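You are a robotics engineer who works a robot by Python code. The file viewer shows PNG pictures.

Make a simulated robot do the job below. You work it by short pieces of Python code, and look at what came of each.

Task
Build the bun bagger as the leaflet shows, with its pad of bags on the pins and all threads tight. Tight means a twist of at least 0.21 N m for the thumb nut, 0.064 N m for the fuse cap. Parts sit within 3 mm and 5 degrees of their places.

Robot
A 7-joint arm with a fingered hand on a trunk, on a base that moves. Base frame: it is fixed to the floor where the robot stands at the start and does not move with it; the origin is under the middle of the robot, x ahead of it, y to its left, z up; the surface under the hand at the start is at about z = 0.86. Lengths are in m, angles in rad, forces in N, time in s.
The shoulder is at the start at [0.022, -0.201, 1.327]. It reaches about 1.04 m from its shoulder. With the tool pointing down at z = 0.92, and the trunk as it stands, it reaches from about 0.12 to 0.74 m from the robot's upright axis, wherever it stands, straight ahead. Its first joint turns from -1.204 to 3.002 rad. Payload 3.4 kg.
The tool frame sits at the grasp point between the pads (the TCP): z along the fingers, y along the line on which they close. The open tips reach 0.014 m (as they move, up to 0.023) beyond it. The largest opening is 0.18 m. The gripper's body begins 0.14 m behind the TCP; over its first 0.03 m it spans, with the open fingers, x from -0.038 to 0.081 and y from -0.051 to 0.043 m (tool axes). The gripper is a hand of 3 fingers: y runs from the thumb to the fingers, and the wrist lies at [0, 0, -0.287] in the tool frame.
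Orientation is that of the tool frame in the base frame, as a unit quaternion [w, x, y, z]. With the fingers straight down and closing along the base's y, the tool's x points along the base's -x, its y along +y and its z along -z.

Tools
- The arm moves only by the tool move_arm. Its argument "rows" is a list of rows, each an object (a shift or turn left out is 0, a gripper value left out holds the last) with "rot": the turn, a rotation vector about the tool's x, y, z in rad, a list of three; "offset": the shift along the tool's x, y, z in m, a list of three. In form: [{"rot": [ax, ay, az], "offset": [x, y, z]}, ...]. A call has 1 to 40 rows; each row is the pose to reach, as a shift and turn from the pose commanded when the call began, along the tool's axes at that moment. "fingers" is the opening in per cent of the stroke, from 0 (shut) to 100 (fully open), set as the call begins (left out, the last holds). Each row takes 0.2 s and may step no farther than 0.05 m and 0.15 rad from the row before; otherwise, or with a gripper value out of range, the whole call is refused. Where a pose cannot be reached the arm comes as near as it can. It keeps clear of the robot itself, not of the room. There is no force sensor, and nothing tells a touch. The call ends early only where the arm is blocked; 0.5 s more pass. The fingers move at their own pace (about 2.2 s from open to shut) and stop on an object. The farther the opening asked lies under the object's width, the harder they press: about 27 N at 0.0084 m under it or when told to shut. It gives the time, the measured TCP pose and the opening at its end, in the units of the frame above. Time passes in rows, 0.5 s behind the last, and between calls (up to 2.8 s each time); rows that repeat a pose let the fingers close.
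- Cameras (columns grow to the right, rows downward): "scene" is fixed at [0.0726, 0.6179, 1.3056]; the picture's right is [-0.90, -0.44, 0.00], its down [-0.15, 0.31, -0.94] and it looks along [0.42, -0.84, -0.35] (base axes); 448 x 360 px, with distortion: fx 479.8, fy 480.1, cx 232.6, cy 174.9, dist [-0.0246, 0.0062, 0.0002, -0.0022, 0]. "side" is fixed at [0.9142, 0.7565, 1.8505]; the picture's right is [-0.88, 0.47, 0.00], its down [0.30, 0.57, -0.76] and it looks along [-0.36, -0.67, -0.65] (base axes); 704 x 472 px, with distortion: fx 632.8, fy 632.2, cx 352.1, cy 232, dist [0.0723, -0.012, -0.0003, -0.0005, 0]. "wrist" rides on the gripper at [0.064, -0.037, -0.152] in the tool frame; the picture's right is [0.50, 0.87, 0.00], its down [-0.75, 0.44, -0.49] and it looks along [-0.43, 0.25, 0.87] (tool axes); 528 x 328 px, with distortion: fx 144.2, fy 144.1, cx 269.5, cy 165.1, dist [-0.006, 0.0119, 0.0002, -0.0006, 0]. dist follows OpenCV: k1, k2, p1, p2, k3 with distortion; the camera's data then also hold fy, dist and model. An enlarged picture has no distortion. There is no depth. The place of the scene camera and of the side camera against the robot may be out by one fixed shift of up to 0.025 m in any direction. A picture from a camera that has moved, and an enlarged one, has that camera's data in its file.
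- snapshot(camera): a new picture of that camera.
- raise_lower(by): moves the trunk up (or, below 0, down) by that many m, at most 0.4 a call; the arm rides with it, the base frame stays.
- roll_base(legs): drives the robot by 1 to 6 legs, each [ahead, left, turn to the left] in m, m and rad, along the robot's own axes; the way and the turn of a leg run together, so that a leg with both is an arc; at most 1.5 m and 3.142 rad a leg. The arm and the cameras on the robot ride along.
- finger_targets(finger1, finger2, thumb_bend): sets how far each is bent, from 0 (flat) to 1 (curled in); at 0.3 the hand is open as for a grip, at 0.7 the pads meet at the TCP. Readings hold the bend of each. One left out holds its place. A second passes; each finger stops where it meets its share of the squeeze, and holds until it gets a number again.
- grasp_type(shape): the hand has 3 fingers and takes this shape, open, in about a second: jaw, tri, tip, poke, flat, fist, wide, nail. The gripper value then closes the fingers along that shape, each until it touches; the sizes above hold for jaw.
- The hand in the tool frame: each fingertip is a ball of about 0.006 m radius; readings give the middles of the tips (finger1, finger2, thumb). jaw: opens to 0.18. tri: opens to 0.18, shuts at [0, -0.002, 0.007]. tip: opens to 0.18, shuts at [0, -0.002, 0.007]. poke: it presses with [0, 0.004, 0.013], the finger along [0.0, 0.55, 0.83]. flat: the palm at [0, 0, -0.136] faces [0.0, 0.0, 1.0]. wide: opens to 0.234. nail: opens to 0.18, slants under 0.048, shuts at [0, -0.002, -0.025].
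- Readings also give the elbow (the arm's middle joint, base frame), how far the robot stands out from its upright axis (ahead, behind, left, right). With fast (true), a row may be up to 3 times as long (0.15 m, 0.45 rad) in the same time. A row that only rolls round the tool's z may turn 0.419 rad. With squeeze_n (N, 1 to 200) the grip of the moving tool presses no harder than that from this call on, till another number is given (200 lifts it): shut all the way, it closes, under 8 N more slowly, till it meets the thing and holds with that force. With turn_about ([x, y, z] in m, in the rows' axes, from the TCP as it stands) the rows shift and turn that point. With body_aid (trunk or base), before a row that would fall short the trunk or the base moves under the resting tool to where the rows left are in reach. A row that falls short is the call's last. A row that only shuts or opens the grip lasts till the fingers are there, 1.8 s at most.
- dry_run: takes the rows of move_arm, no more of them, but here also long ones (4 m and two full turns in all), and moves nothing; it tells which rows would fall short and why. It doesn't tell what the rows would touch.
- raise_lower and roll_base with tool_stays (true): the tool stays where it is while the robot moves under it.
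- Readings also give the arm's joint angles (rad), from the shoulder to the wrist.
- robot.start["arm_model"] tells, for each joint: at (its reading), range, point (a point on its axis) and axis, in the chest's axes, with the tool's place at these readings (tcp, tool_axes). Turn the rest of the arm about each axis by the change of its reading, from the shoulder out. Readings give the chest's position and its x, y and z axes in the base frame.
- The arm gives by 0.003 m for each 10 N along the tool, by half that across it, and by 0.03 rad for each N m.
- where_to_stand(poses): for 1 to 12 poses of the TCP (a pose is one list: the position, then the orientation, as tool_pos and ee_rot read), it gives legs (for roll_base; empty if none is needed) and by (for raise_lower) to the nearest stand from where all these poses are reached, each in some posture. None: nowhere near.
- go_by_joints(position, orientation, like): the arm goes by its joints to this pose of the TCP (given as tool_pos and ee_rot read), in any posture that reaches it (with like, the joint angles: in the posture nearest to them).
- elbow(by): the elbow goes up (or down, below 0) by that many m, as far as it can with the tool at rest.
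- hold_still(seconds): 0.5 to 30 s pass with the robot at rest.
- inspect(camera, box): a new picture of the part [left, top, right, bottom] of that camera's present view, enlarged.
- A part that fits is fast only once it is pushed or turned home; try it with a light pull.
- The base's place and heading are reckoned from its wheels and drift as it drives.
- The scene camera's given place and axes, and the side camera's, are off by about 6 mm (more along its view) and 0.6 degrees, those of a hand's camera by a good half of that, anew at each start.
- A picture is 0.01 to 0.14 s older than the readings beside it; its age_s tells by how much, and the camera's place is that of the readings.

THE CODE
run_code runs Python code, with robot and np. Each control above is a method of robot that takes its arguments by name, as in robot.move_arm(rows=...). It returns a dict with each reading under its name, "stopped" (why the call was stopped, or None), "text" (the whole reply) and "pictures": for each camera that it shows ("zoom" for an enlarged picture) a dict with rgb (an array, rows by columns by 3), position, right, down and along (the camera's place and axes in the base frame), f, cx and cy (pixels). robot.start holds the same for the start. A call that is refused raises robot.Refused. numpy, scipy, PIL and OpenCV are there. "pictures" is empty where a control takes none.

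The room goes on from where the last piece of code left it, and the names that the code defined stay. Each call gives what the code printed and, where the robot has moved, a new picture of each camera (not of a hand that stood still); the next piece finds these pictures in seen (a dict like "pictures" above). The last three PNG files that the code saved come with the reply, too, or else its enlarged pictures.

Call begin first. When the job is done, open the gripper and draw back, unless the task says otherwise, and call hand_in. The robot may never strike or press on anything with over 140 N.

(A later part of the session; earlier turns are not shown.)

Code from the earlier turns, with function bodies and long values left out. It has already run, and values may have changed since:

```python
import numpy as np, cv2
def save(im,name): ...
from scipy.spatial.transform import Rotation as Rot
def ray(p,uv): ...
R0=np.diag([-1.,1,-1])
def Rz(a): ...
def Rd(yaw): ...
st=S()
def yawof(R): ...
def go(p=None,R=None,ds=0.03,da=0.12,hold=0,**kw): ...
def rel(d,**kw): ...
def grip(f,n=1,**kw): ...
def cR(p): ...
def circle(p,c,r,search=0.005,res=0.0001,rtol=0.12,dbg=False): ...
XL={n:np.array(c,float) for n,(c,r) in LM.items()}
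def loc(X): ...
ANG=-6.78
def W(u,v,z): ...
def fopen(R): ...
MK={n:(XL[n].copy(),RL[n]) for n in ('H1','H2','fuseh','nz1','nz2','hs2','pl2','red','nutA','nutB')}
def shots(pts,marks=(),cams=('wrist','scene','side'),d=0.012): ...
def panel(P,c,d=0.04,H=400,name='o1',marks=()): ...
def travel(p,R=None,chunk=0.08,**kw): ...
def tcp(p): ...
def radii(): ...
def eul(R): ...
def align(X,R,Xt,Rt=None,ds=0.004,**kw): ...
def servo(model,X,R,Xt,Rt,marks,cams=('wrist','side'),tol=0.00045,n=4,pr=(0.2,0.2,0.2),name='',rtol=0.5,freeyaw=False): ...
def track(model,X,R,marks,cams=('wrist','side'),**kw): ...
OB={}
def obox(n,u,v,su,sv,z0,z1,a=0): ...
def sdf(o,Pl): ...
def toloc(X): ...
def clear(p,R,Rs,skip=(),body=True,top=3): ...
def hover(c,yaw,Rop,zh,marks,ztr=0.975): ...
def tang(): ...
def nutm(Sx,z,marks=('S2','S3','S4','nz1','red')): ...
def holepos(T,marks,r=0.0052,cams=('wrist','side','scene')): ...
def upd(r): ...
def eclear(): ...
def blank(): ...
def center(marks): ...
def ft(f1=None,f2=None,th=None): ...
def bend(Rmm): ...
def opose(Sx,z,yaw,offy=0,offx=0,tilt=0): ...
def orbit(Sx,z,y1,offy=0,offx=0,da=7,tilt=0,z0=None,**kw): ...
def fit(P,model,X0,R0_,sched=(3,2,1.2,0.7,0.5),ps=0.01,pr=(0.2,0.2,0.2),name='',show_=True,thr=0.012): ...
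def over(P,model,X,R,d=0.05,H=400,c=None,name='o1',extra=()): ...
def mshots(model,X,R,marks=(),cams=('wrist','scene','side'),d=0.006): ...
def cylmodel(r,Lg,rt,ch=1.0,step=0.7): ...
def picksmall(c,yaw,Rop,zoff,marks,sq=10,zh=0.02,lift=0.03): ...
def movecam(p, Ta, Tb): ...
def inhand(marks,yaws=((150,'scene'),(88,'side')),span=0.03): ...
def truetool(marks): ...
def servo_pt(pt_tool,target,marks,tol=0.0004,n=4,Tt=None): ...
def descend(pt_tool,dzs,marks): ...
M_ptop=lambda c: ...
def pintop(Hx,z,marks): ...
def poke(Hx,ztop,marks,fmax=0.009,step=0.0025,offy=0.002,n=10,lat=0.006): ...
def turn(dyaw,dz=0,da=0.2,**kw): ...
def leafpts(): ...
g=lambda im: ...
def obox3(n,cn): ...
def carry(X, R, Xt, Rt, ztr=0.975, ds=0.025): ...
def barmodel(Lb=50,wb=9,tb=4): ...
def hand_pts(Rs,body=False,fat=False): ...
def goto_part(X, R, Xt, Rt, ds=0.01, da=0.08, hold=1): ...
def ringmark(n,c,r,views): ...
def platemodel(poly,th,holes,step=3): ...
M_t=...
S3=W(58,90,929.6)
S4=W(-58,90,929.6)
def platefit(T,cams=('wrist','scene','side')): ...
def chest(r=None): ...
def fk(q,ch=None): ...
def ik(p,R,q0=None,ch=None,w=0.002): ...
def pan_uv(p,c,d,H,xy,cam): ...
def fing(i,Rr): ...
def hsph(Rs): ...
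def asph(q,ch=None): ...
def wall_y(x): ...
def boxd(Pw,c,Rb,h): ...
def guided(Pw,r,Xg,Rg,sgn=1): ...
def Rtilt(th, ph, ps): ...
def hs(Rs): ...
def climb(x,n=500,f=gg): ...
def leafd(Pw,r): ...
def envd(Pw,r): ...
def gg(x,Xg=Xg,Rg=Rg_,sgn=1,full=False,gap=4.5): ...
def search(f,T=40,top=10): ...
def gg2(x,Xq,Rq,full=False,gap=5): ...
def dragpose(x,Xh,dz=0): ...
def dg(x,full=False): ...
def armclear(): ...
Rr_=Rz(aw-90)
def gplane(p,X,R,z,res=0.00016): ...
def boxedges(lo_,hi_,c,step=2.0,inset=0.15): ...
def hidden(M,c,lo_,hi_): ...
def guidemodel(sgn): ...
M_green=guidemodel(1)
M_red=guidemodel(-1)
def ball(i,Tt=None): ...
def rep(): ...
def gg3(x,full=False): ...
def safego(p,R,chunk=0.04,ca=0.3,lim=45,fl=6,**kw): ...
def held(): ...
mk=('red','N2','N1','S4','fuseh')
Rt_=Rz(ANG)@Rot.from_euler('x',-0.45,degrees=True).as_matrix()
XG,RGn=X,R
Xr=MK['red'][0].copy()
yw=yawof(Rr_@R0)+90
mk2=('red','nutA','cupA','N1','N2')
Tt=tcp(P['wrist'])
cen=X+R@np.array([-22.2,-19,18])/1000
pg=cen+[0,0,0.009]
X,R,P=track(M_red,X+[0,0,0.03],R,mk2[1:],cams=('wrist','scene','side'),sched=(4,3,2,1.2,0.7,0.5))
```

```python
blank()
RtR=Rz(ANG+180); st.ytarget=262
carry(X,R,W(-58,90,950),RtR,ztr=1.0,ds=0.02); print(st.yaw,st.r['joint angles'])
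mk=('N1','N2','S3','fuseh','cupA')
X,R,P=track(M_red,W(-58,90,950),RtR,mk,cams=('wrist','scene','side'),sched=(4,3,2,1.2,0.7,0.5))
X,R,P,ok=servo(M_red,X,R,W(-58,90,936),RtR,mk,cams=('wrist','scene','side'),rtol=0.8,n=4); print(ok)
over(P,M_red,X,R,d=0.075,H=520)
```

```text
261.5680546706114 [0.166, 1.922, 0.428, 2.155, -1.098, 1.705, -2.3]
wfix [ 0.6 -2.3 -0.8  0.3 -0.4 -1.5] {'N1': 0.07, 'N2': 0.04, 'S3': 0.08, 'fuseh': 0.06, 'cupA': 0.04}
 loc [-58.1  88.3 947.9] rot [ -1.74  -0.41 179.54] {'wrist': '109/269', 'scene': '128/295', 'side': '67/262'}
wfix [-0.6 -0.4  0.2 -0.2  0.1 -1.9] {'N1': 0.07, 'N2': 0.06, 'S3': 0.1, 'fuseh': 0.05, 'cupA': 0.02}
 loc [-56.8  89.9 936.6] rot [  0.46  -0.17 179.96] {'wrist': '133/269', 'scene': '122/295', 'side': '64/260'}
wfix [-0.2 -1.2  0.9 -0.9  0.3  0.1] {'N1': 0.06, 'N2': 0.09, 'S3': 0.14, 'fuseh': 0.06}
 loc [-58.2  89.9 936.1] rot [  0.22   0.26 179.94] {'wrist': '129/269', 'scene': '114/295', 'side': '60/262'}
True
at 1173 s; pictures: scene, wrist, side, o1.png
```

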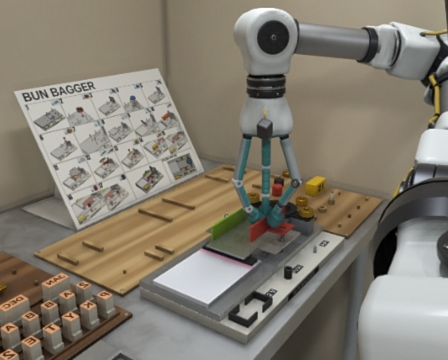

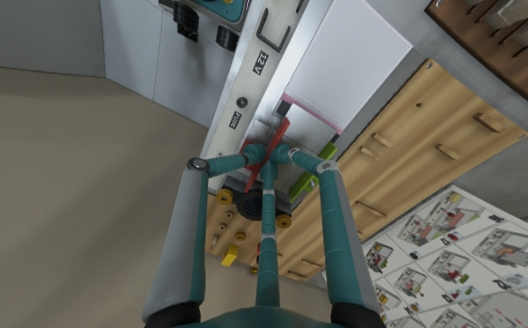

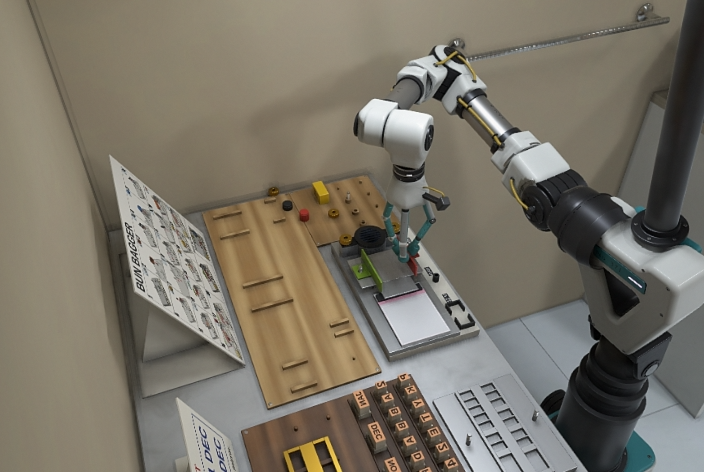

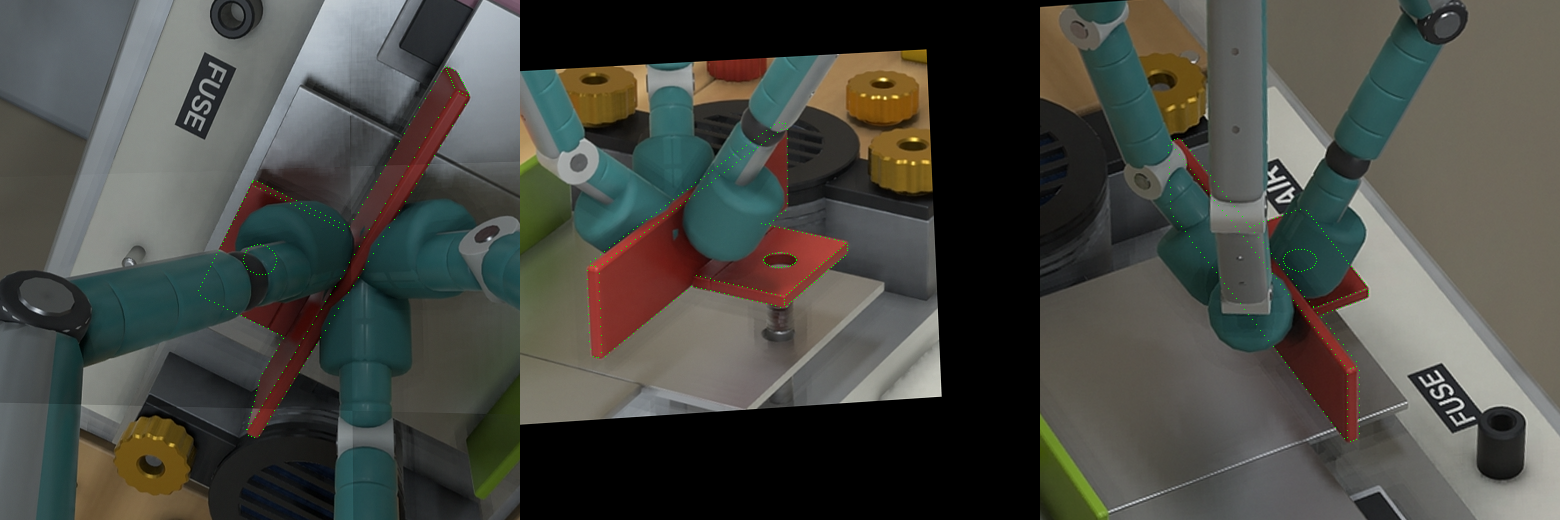

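```python
blank()
cams=('wrist','scene','side')
rel([0,0,-0.009],ds=0.0015,hold=1); X,R,P=track(M_red,W(-58,90,927),R,mk,cams=cams,sched=(3,2,1.2,0.7,0.5))
X,R,P,ok=servo(M_red,X,R,W(-58,90,921.3),RtR,mk,cams=cams,rtol=1.0,n=3,tol=0.0004); print(ok)
for dz in (0.003,0.0025):
    rel([0,0,-dz],ds=0.001,hold=1); X,R,P=track(M_red,X-[0,0,dz],R,mk,cams=cams,sched=(3,2,1.2,0.7,0.5)); print(radii(),tang())
    if np.abs(eul(R)[:2]).max()>2: break
over(P,M_red,X,R,d=0.06,H=520)
```

```text
wfix [-0.9 -0.9  0.7 -0.6  0.3 -0.1] {'N1': 0.06, 'N2': 0.08, 'S3': 0.11, 'fuseh': 0.05, 'cupA': 0.01}
 loc [-57.6  89.7 927.4] rot [  0.14   0.13 179.92] {'wrist': '122/269', 'scene': '101/295', 'side': '60/262'}
wfix [ 0.7 -2.1  0.3 -0.2 -0.3 -1.4] {'N2': 0.06, 'fuseh': 0.06, 'cupA': 0.01}
 loc [-58.6  89.8 921. ] rot [ -0.11   0.35 179.99] {'wrist': '123/269', 'scene': '107/295', 'side': '57/263'}
wfix [ 1.4 -1.5 -0.7 -0.1 -0.2 -0.5] {'N1': 0.08, 'N2': 0.05, 'S3': 0.1, 'fuseh': 0.07, 'cupA': 0.03}
 loc [-58.   90.3 920.4] rot [  0.09  -0.18 179.95] {'wrist': '117/269', 'scene': '122/295', 'side': '55/262'}
True
wfix [ 0.1 -1.3 -1.   1.2 -0.1 -3.3] {'N2': 0.06, 'S3': 0.02, 'fuseh': 0.04, 'cupA': 0.06}
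 loc [-57.7  90.6 917.6] rot [ -0.22  -0.04 179.97] {'wrist': '124/269', 'scene': '74/295', 'side': '43/262'}
(array([5.1, 4.7, 9. ]), array([7.1, 5.7, 6.3])) [ 1.3 -0.1  0.1]
wfix [-0.5 -1.9 -0.1 -0.3 -0.  -3.3] {'N1': 0.1, 'N2': 0.04, 'S3': 0.1, 'fuseh': 0.05, 'cupA': 0.02}
 loc [-57.9  90.3 915.5] rot [ -0.17   0.05 179.96] {'wrist': '125/269', 'scene': '72/295', 'side': '49/263'}
(array([5.1, 4.7, 9. ]), array([7.1, 5.7, 6.3])) [ 1.3 -0.1  0.1]
at 1178 s; pictures: scene, wrist, side, o1.png
```

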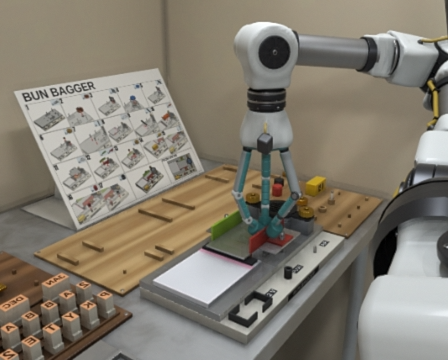

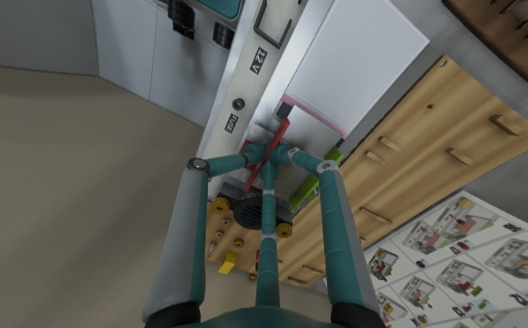

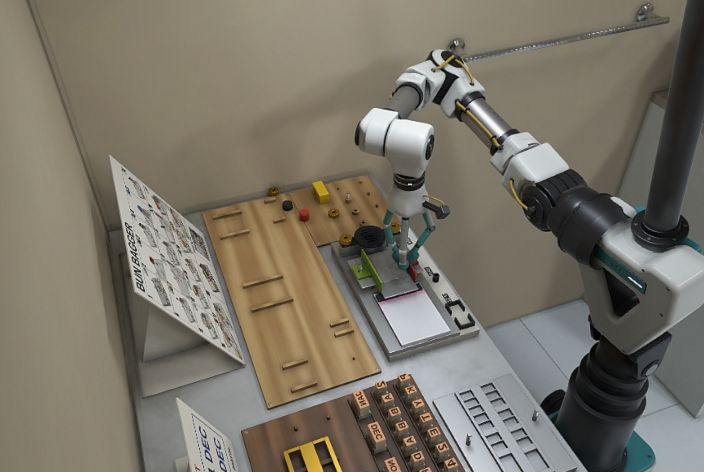

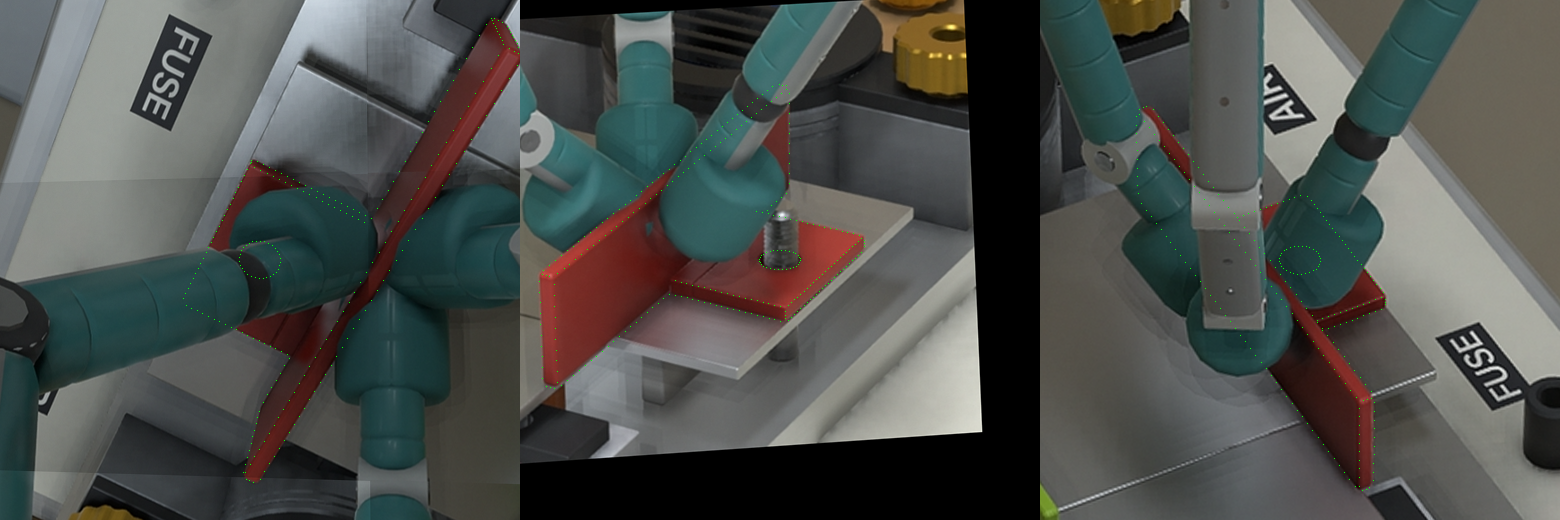

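```python
blank()
grip(fopen(0.014),n=2); grip(fopen(0.022),n=2); print(radii())
rel([0,0,0.06],ds=0.008,hold=1)
def guides(mk=('N1','N2','fuseh'),cams=('wrist','scene','side'),show=True):
    global XG,RGn,XR,RRn
    P=shots([W(70,45,915),W(70,160,935),W(-70,45,915),W(-70,160,935)],mk,cams,d=0.01)
    XG,RGn=fit(P,M_green,XG,RGn,sched=(4,3,2,1.2,0.7,0.5),name='green',ps=0.002); XR,RRn=fit(P,M_red,XR,RRn,sched=(4,3,2,1.2,0.7,0.5),name='red',ps=0.002)
    if show: save(np.vstack([over(P,M_green,XG,RGn,d=0.06,H=440,name=None),over(P,M_red,XR,RRn,d=0.06,H=440,name=None)]),'o1')
    return P
XR,RRn=X,R
P=guides(('N1','N2','fuseh','S3','S4'))
fit(P,M_t,W(0.5,89.8,911.7),Rz(ANG),sched=(2,1.2,0.7,0.5),name='plate')
obox('rwall',-38,105,4,110,911.7,939.7); obox('rtab',-55,90,30,40,911.7,915.7)
```

```text
(array([22.6, 21.3, 21.5]), array([6.7, 8.3, 7.8]))
wfix [-1.2 -0.5 -0.1 -0.1  0.3 -1.9] {'N2': 0.07, 'fuseh': 0.09, 'S3': 0.11}
green loc [ 58.7  90.1 915.6] rot [ 0.06 -0.44  0.04] {'wrist': '132/262', 'scene': '35/196', 'side': '134/296'}
red loc [-58.4  90.6 915.5] rot [ -0.09  -0.15 179.99] {'wrist': '156/269', 'scene': '112/295', 'side': '118/262'}
plate loc [  0.8  89.5 911.7] rot [-0.48  0.1   0.09] {'wrist': '66/250', 'scene': '109/318', 'side': '120/318'}
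at 1183 s; pictures: scene, wrist, side, o1.png
```

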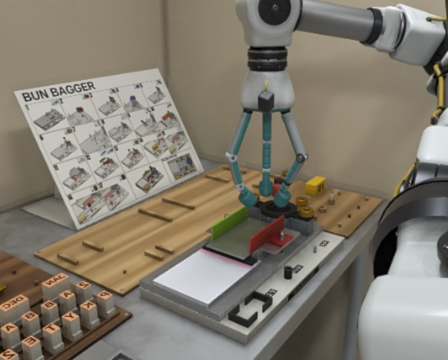

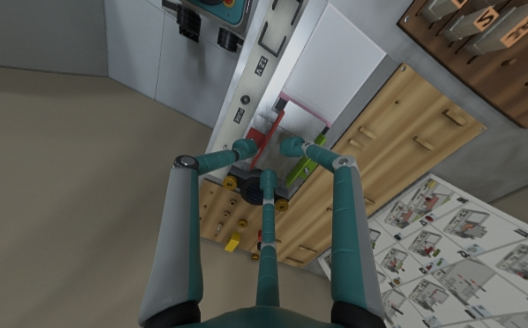

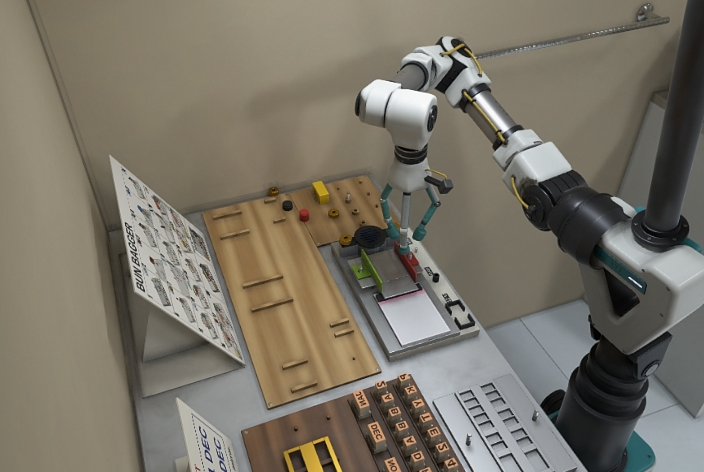

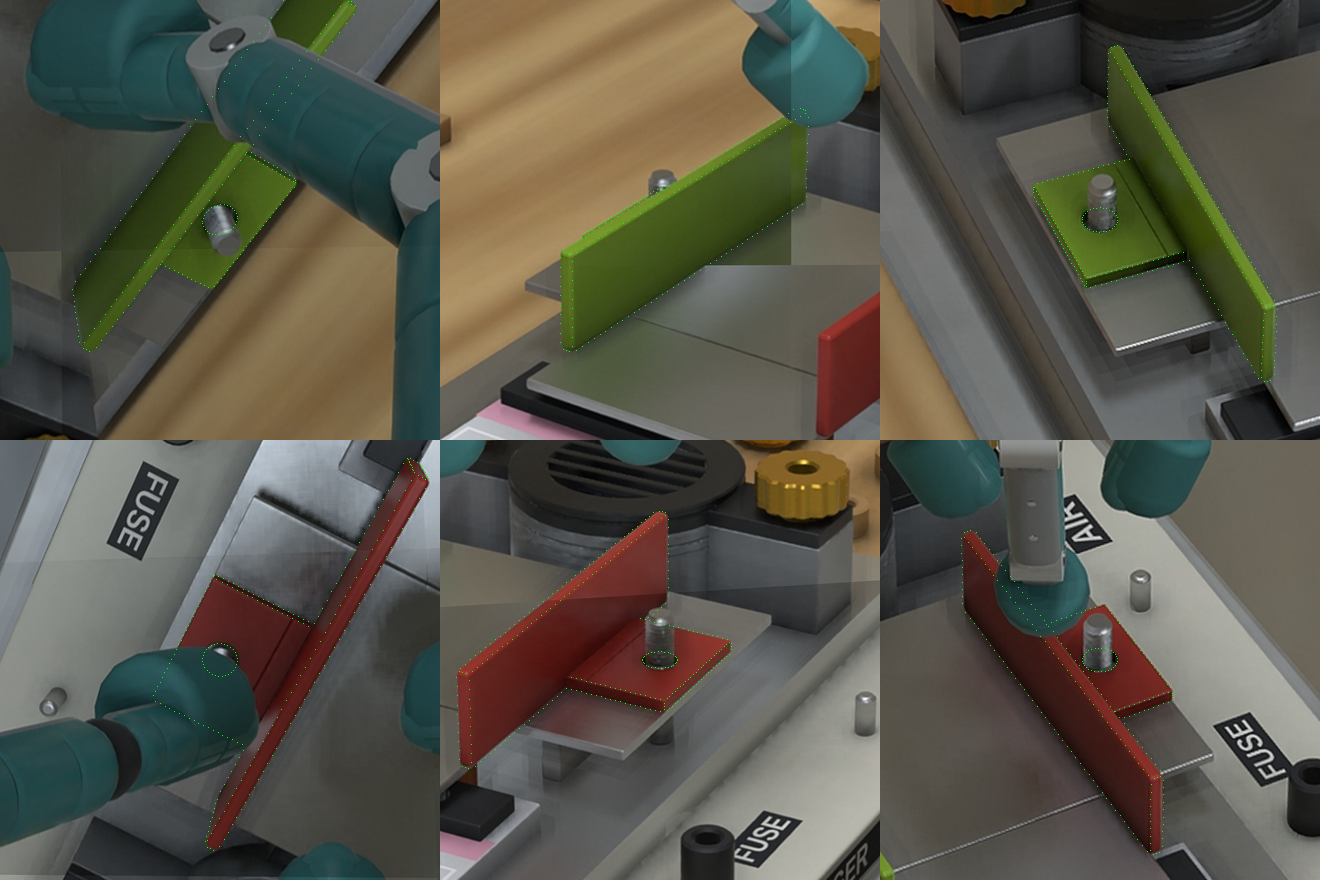

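```python
blank()
cn=XL['nutA'].copy(); cn[2]=0.8807
for y in (168,200,80): print(y,clear(cn+[0,0,0.0063],Rd(y),24,skip=('nutA',)))
go([st.p[0],st.p[1],1.0])
e,p=hover(cn,200,0.024,0.903,('nutA','cupA','N1','N2'),ztr=1.0)
go([cn[0]-e[0],cn[1]-e[1],cn[2]+0.0063-e[2]],ds=0.005,hold=1)
grip(0,n=8,squeeze_n=12); print(radii())
rel([0,0,0.025],ds=0.005,hold=1); print(radii()); OB.pop('nutA'); MK.pop('nutA',None)
go([st.p[0],st.p[1],0.99],ds=0.015); travel([S4[0],S4[1],0.99],262.5,ds=0.025); go([S4[0],S4[1],0.958],ds=0.01,hold=2)
mk=('N1','N2','S3','fuseh','cupA')
X,P=holepos(np.array([S4[0],S4[1],0.9517]),mk); print(st.r['joint angles'])
```

```text
168 [(13.4, 'fuse', 1), (19.3, 'cap', 0), (20.3, 'cupA', 1)]
200 [(12.9, 'cap', 0), (17.6, 'bat', 1), (18.2, 'fuse', 1)]
80 [(17.6, 'bat', 0), (18.2, 'fuse', 0), (21.3, 'cap', 2)]
wfix [-1.6 -1.1  0.2 -0.  -0.  -0. ] {'nutA': 0.04, 'cupA': 0.02}
tcp err [-0.4 -0.9  1.1] yaw -159.8 elbow 0.16
(array([17.7, 17.9, 16.5]), array([5.9, 6.7, 7. ]))
(array([17.7, 17.4, 17.5]), array([5.9, 6.6, 8.1]))
wfix [-0.5 -1.2  0.7  0.3 -0.3 -1.8] {'N1': 0.03, 'N2': 0.03, 'fuseh': 0.02, 'cupA': 0.03}
hole loc [-57.6  88.8 950.2] {'wrist': ((5.0), 0.57, 0.12), 'scene': ((4.9), 0.5, 0.12)}
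[0.567, 1.995, -0.045, 2.236, -1.073, 1.576, -2.428]
at 1205 s; pictures: scene, wrist, side
```

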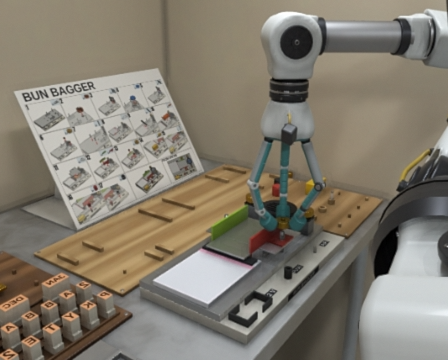

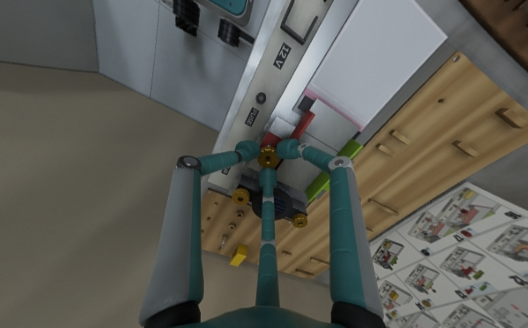

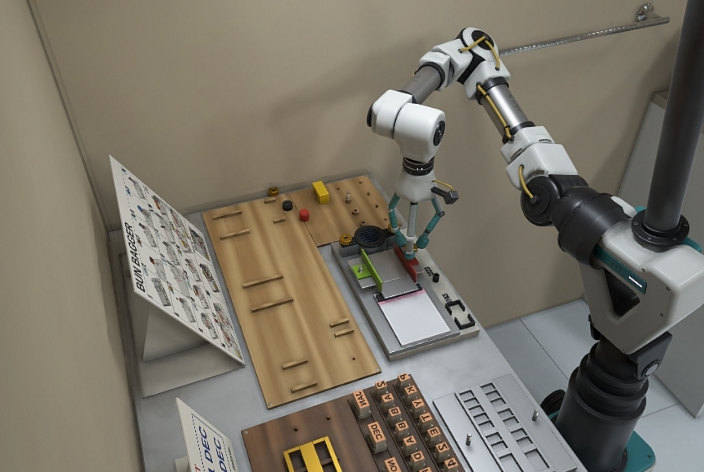

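```python
blank()
def gclear(p,R,Rs,which='r'):
    H=hsph(np.array(Rs,float)); Pw=np.array(p)+(H[:,:3]+[0,0,1.0])@R.T/1000; Xq,Rq,sg=(XR,RRn,-1) if which=='r' else (XG,RGn,1)
    d=(boxd(Pw,Xq+Rq@np.array([-0.020,0.015*sg,0.010]),Rq,np.array([0.002,0.055,0.014]))*1000-H[:,3]); return [round(float(d[H[:,4]==i].min()),1) for i in range(3)]
for z in (938.4,935): print(z,[gclear([S4[0],S4[1],(z+6.3)/1000],Rd(262.5+dy),[17.5]*3) for dy in (-5,0,5)],gclear([S4[0],S4[1],(z+6.3)/1000],Rd(262.5),[21]*3))
zs=S4[2]
for i in range(4):
    d=np.array([S4[0],S4[1],zs+0.0155])-X; d[:2]*=(1 if i==0 else 0.7); rel(d,hold=1); X,P=holepos(np.array([S4[0],S4[1],zs+0.0155]),mk)
    if np.linalg.norm((X-S4)[:2])<0.00045: break
gap=st.p[2]-X[2]; go([st.p[0],st.p[1],zs+0.0088+gap-0.0008],ds=0.001,hold=1)
X,P=holepos(np.array([S4[0],S4[1],zs+0.009]),mk); print('gap',gap,'now',st.p[2]-X[2],radii(),tang())
panel(P,X,d=0.035,H=500)
```

```text
938.4 [[-2.2, 1.1, 28.5], [-0.6, -0.7, 28.5], [1.1, -2.3, 28.5]] [-2.1, -2.2, 32.0]
935 [[-3.8, -0.3, 28.5], [-2.2, -2.3, 28.5], [-0.2, -3.9, 28.5]] [-3.4, -3.5, 32.0]
wfix [-0.3 -1.7  0.4 -0.2  0.1 -1.7] {'fuseh': 0.02, 'cupA': 0.02}
hole loc [-58.8  90.4 945.3] {'wrist': ((5.0), 0.6, 0.1), 'scene': ((4.9), 0.5, 0.1)}
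wfix [-1.  -1.  -1.3  1.3  0.1 -1.2] {'N2': 0.05, 'fuseh': 0.01, 'cupA': 0.06}
hole loc [-57.6  90.6 944.7] {'wrist': ((5.0), 0.57, 0.1), 'scene': ((4.9), 0.5, 0.1)}
wfix [-1.1 -1.1 -0.9  2.3 -1.4 -1.7] {'N1': 0.53, 'N2': 0.14, 'fuseh': 0.1, 'cupA': 0.13}
hole loc [-57.1  89.7 944.8] {'wrist': ((5.0), 0.62, 0.06), 'scene': ((4.9), 0.47, 0.06)}
wfix [-0.6 -2.   0.4 -0.2  0.1 -1.5] {'fuseh': 0.01, 'cupA': 0.02}
hole loc [-58.1  89.6 945.5] {'wrist': ((4.9), 0.56, 0.01), 'scene': ((4.9), 0.47, 0.01)}
wfix [ 1.  -1.6  0.3 -0.1 -0.  -1.2] {'fuseh': 0.03, 'cupA': 0.01}
hole loc [-58.5  90.6 938.6] {'wrist': ((5.0), 0.5, 0.0)}
gap 0.007846537669736642 now 0.006846537669736641 (array([14.9, 13.3, 14.8]), array([5.7, 5.9, 6.6])) [-0.5  0.1  0.1]
at 1209 s; pictures: scene, wrist, side, o1.png
```

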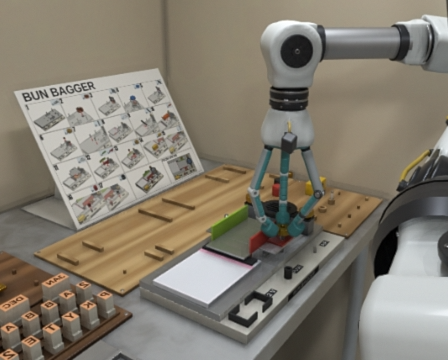

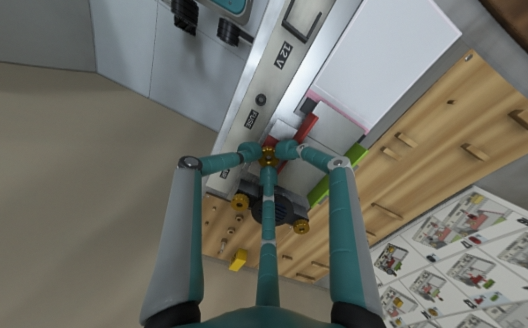

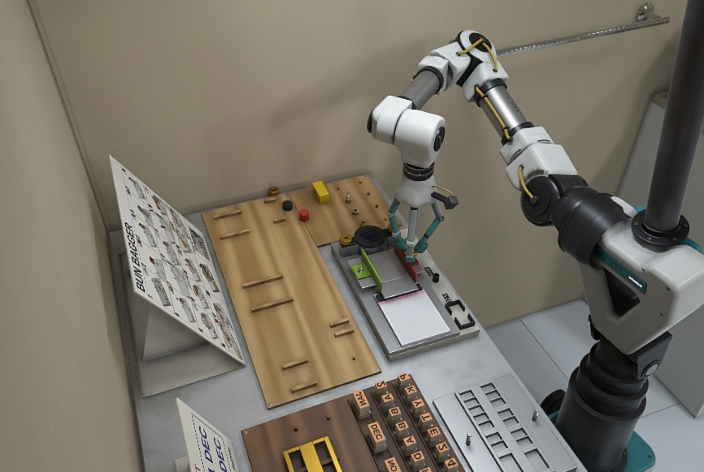

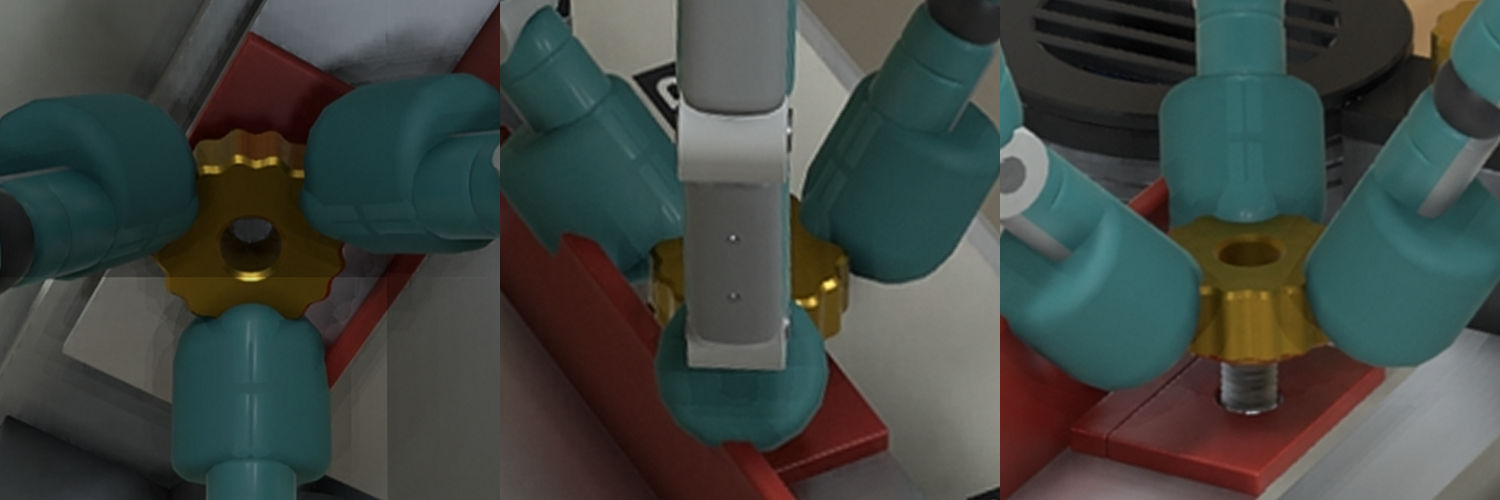

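```python
blank()
upd(robot.hold_still(seconds=0.5)); print(radii(),tang(),st.r['bend'],np.round((st.mp-st.p)*1000,1))
P=shots([X],mk,('wrist','scene'),d=0.014); Tt=tcp(P['wrist']); print(loc(Tt[0]),[loc(ball(i,Tt)) for i in range(3)])
o=circle(P['scene'],X,0.005,search=0.003,rtol=0.05); a,d=ray(P['scene'],o['uv']); s=((S4[:2]-a[:2])@d[:2])/(d[:2]@d[:2]); print(loc(a+s*d),o['q'])
panel(P,X,d=0.03,H=700,marks=[ball(i,Tt) for i in range(3)])
```

```text
(array([14.9, 14.4, 14.8]), array([6.2, 7.2, 6.6])) [0.3 0.5 0.1] [0.66, 0.67, 0.65] [-0.1  0.8 -1.7]
wfix [ 1.1 -1.5  0.1 -0.1 -0.1 -0. ] {'fuseh': 0.02}
[-58.1  90.  942.6] [array([-50.4, 102.7, 934.3]), array([-51.3,  77.2, 933.5]), array([-72.9,  90. , 934. ])]
[-58.3  89.9 937.7] 0.5277777777777778
at 1209 s; pictures: scene, wrist, side, o1.png
```

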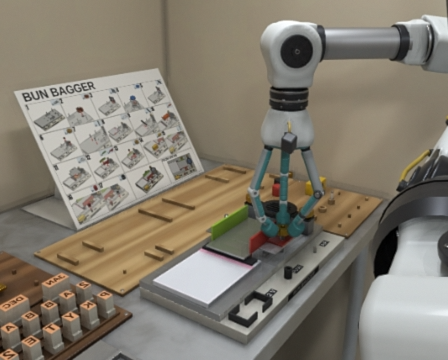

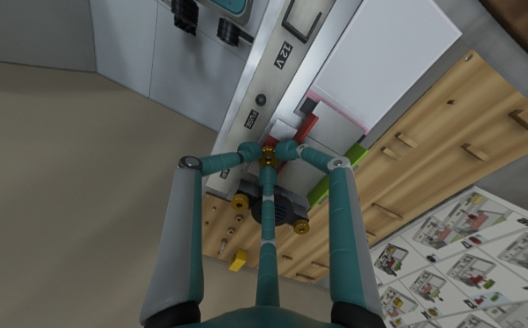

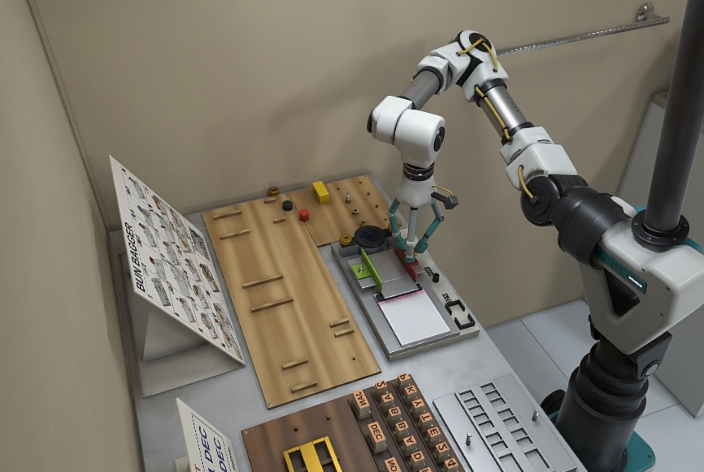

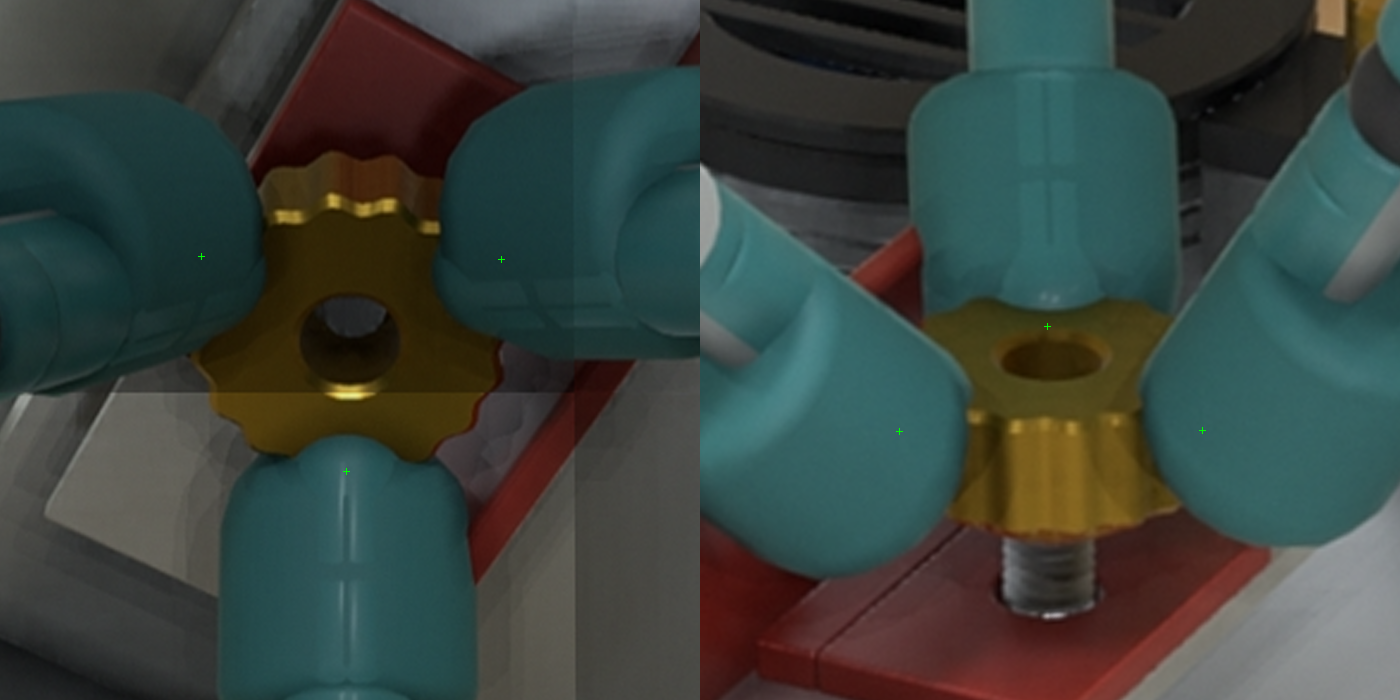

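```python
blank()
Y4=262.5; out4=Rz(ANG)@np.array([-1.,0,0]); center(mk); print(loc(st.p))
ft(bend(18),bend(18),bend(28)); print(radii(),tang())
rel(out4*0.0025,hold=1); ft(bend(24),bend(24)); print(radii(),tang())
def npose(Sx,z,yaw,d,tilt=0):
    # TCP d mm toward the thumb side of the stud; tilt leans the hand toward the thumb side, about the point between the two fingertips
    R=Rd(yaw)@Rot.from_euler('x',-tilt,degrees=True).as_matrix(); return np.array([Sx[0],Sx[1],z-0.009])+R@np.array([0,-d/1000,-0.009]),R
p_,R_=npose(S4,0.9426,Y4,9,10); print(loc(p_),R_[:,2]@out4)
go(*npose(S4,st.p[2],Y4,9),ds=0.004,hold=1)
for zt in (937.7,933,929.6):
    for tilt in (0,12,20):
        print(zt,tilt,[(dy,min(gclear(*npose(S4,(zt+5.5)/1000,Y4+dy,9,tilt),[18,18,28])),min(gclear(*npose(S4,(zt+5.5)/1000,Y4+dy,9,tilt),[25,25,28]))) for dy in (10,15,20,25,30)])
P=guides()
z,Pn=nutm(S4,0.9377)
```

```text
tcp err [ 0.5 -0.8 -2.7]
[-58.2  89.9 942.7]
(array([19.3, 20. , 28.6]), array([6.9, 7.9, 6.8])) [ 0.4 -0.2 -0.1]
(array([24.3, 24.6, 28.6]), array([7.5, 7.6, 6.8])) [ 0.2 -0.4 -0.1]
[-68.4  90.  940.9] -0.17364814343957763
937.7 0 [(10, 2.8, -0.6), (15, 1.0, -2.4), (20, -0.5, -4.4), (25, -1.8, -5.7), (30, -2.5, -5.7)]
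937.7 12 [(10, 4.9, 1.4), (15, 3.1, -0.7), (20, 1.5, -2.6), (25, 0.1, -4.0), (30, -1.2, -5.0)]
937.7 20 [(10, 6.3, 2.6), (15, 4.5, 0.5), (20, 2.8, -1.4), (25, 1.2, -2.9), (30, -0.4, -4.5)]
933 0 [(10, 0.2, -2.9), (15, -1.7, -4.7), (20, -3.4, -7.0), (25, -4.1, -7.0), (30, -5.4, -8.3)]
933 12 [(10, 3.1, -0.1), (15, 1.1, -2.5), (20, -0.7, -4.6), (25, -2.2, -5.5), (30, -3.6, -7.1)]
933 20 [(10, 5.1, 1.6), (15, 3.0, -0.8), (20, 1.0, -3.0), (25, -0.7, -4.6), (30, -2.4, -6.1)]
929.6 0 [(10, -1.8, -4.3), (15, -3.7, -6.9), (20, -4.4, -7.0), (25, -6.4, -7.9), (30, -7.5, -8.3)]
929.6 12 [(10, 1.9, -1.3), (15, -0.3, -3.8), (20, -2.0, -5.3), (25, -3.9, -7.1), (30, -5.8, -7.8)]
929.6 20 [(10, 4.3, 0.9), (15, 2.0, -1.6), (20, -0.0, -3.7), (25, -2.1, -5.7), (30, -4.1, -7.8)]
wfix [-0.8 -1.5 -0.2 -0.  -0.4 -3.9] {'N1': 0.07, 'N2': 0.05, 'fuseh': 0.01}
green loc [ 58.8  89.9 915.4] rot [ 0.02 -0.48 -0.14] {'wrist': '39/203', 'scene': '44/196', 'side': '149/296'}
red loc [-58.4  90.7 915.8] rot [ -0.11  -0.81 179.85] {'wrist': '99/284', 'scene': '87/295', 'side': '71/260'}
  nut top [('side', np.float64(0.93457), 0.47)]
at 1213 s; pictures: scene, wrist, side, o1.png
```

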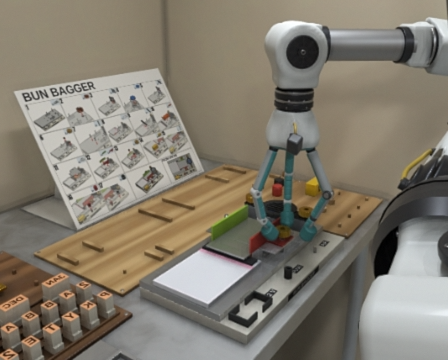

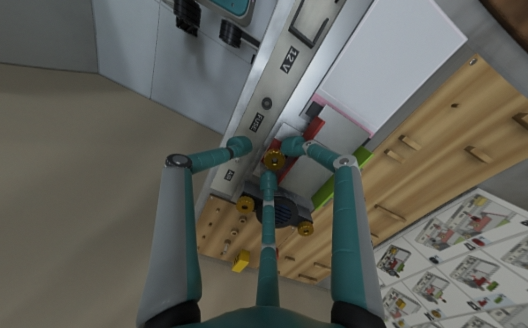

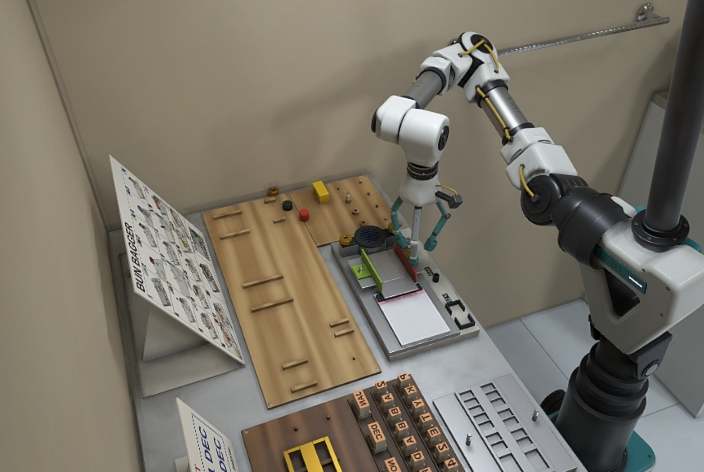

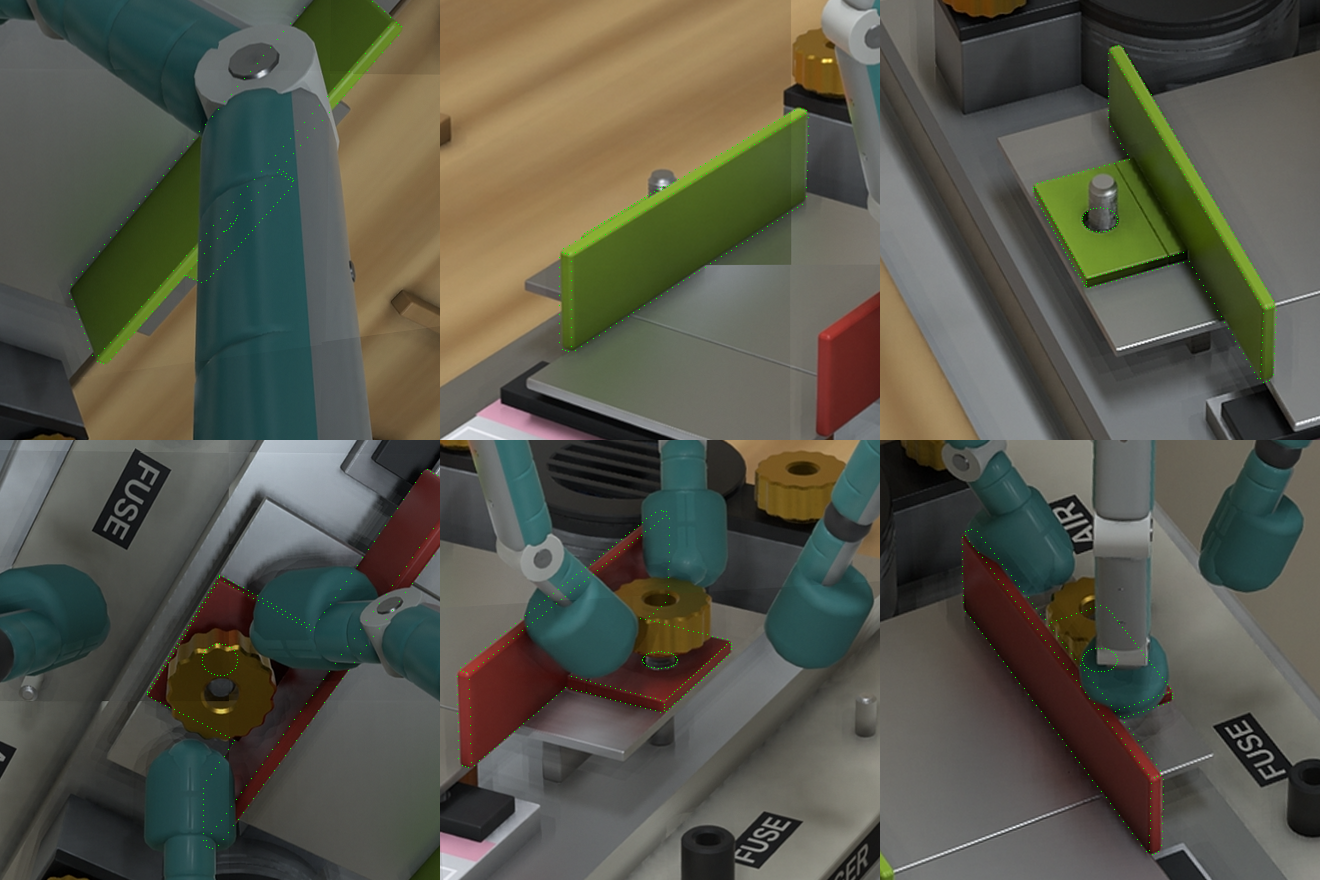

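```python
blank()
rel([0,0,0.04],ds=0.008,hold=1)
z,Pn=nutm(S4,0.9346)
def allclear(p,R,Rs):
    H=hsph(np.array(Rs,float)); Pl=toloc(np.array(p)+(H[:,:3]+[0,0,1.0])@R.T/1000)
    return sorted([(round(float((d:=sdf(o,Pl)-H[:,3]).min()),1),n,int(H[d.argmin(),4])) for n,o in OB.items() if n not in ('S3','S4')])[:2]
for zt in (934.6,929.6):
  for tilt in (0,-8,-15):
    for d,Rc,Ro in ((9,17.5,24),(5,16.5,23)):
        print(zt,tilt,d,[(dy,min(gclear(*npose(S4,(zt+5.5)/1000,82.5+dy,d,tilt),[Rc,Rc,138])),min(gclear(*npose(S4,(zt+5.5)/1000,82.5+dy,d,tilt),[Ro,Ro,138]))) for dy in (25,30,35,40,50)])
for Sx,y0 in ((S4,82.5),(S3,262.5)):
    for dy in (-40,-20,0,20,40): print(dy,allclear(*npose(Sx,0.9351,y0+dy,9,-8),[20,20,138]),end=' ')
    print()
for y in (262.5+40,262.5-40,-97.5+40,-97.5-40):
    p_,R_=npose(S3,0.9351,y,9,-8); q0=np.array(st.r['joint angles']); q0[6]-=np.radians(y-st.yaw); print(y,ik(p_,R_,q0))
panel(Pn,np.array([S4[0],S4[1],0.9346]),d=0.03,H=500)
```

```text
nut top [('side', np.float64(0.93456), 0.58), ('scene', np.float64(0.93434), 0.82)]
934.6 0 9 [(25, 4.3, 4.8), (30, 2.9, 2.9), (35, 1.0, 0.4), (40, -0.9, -2.0), (50, -4.4, -6.0)]
934.6 0 5 [(25, 7.8, 8.3), (30, 6.4, 6.4), (35, 4.3, 3.8), (40, 2.3, 1.2), (50, -1.5, -3.6)]
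934.6 -8 9 [(25, 4.2, 4.7), (30, 3.0, 3.0), (35, 1.9, 1.3), (40, 0.0, -1.0), (50, -3.6, -5.7)]
934.6 -8 5 [(25, 7.7, 8.2), (30, 6.5, 6.4), (35, 5.3, 4.7), (40, 3.1, 2.1), (50, -1.3, -3.1)]
934.6 -15 9 [(25, 4.1, 4.6), (30, 3.0, 2.9), (35, 1.9, 1.2), (40, 0.8, -0.4), (50, -3.3, -5.2)]
934.6 -15 5 [(25, 7.6, 8.0), (30, 6.4, 6.3), (35, 5.2, 4.5), (40, 3.9, 2.8), (50, -0.8, -2.9)]
929.6 0 9 [(25, 4.3, 4.9), (30, 2.9, 2.9), (35, 0.6, 0.1), (40, -1.8, -2.6), (50, -5.5, -7.6)]
929.6 0 5 [(25, 7.9, 8.4), (30, 6.4, 6.4), (35, 3.8, 3.4), (40, 1.3, 0.4), (50, -3.4, -4.7)]
929.6 -8 9 [(25, 4.3, 4.8), (30, 3.1, 3.1), (35, 2.0, 1.4), (40, -0.5, -1.5), (50, -5.3, -6.5)]
929.6 -8 5 [(25, 7.8, 8.3), (30, 6.5, 6.5), (35, 5.3, 4.7), (40, 2.7, 1.7), (50, -2.5, -4.5)]
929.6 -15 9 [(25, 4.2, 4.7), (30, 3.1, 3.0), (35, 2.0, 1.3), (40, 0.8, -0.3), (50, -4.3, -6.3)]
929.6 -15 5 [(25, 7.7, 8.1), (30, 6.4, 6.3), (35, 5.2, 4.6), (40, 3.9, 2.9), (50, -2.1, -4.0)]
-40 [(0.0, 'rwall', 1), (3.3, 'rtab', 0)] -20 [(3.3, 'rtab', 0), (6.5, 'rwall', 1)] 0 [(3.3, 'rtab', 0), (7.3, 'plate', 0)] 20 [(3.3, 'rtab', 0), (6.4, 'rwall', 0)] 40 [(-0.0, 'rwall', 0), (3.3, 'rtab', 0)] 
-40 [(0.0, 'gwall', 1), (3.3, 'gtab', 0)] -20 [(3.3, 'gtab', 0), (6.5, 'gwall', 1)] 0 [(3.3, 'gtab', 0), (7.3, 'plate', 0)] 20 [(3.3, 'gtab', 0), (6.4, 'gwall', 0)] 40 [(-0.0, 'gwall', 0), (3.3, 'gtab', 0)] 
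302.5 (array([-1.0817,  1.8977,  1.6323,  1.8934, -1.3884,  1.9871, -2.982 ]), np.float64(0.02153432875962706))
222.5 (array([ 0.0152,  2.135 ,  0.1527,  1.8548, -0.9257,  1.4112, -2.0041]), np.float64(2.3350271100188588e-05))
-57.5 (array([-0.0351,  2.2582,  0.1842,  1.8786, -0.984 ,  1.4156,  2.9536]), np.float64(2.1462188137999973e-05))
-137.5 (array([ 0.0729,  2.5456, -0.703 ,  1.9885,  0.0125,  0.8787,  2.982 ]), np.float64(0.14445643811074585))
at 1215 s; pictures: scene, wrist, side, o1.png
```

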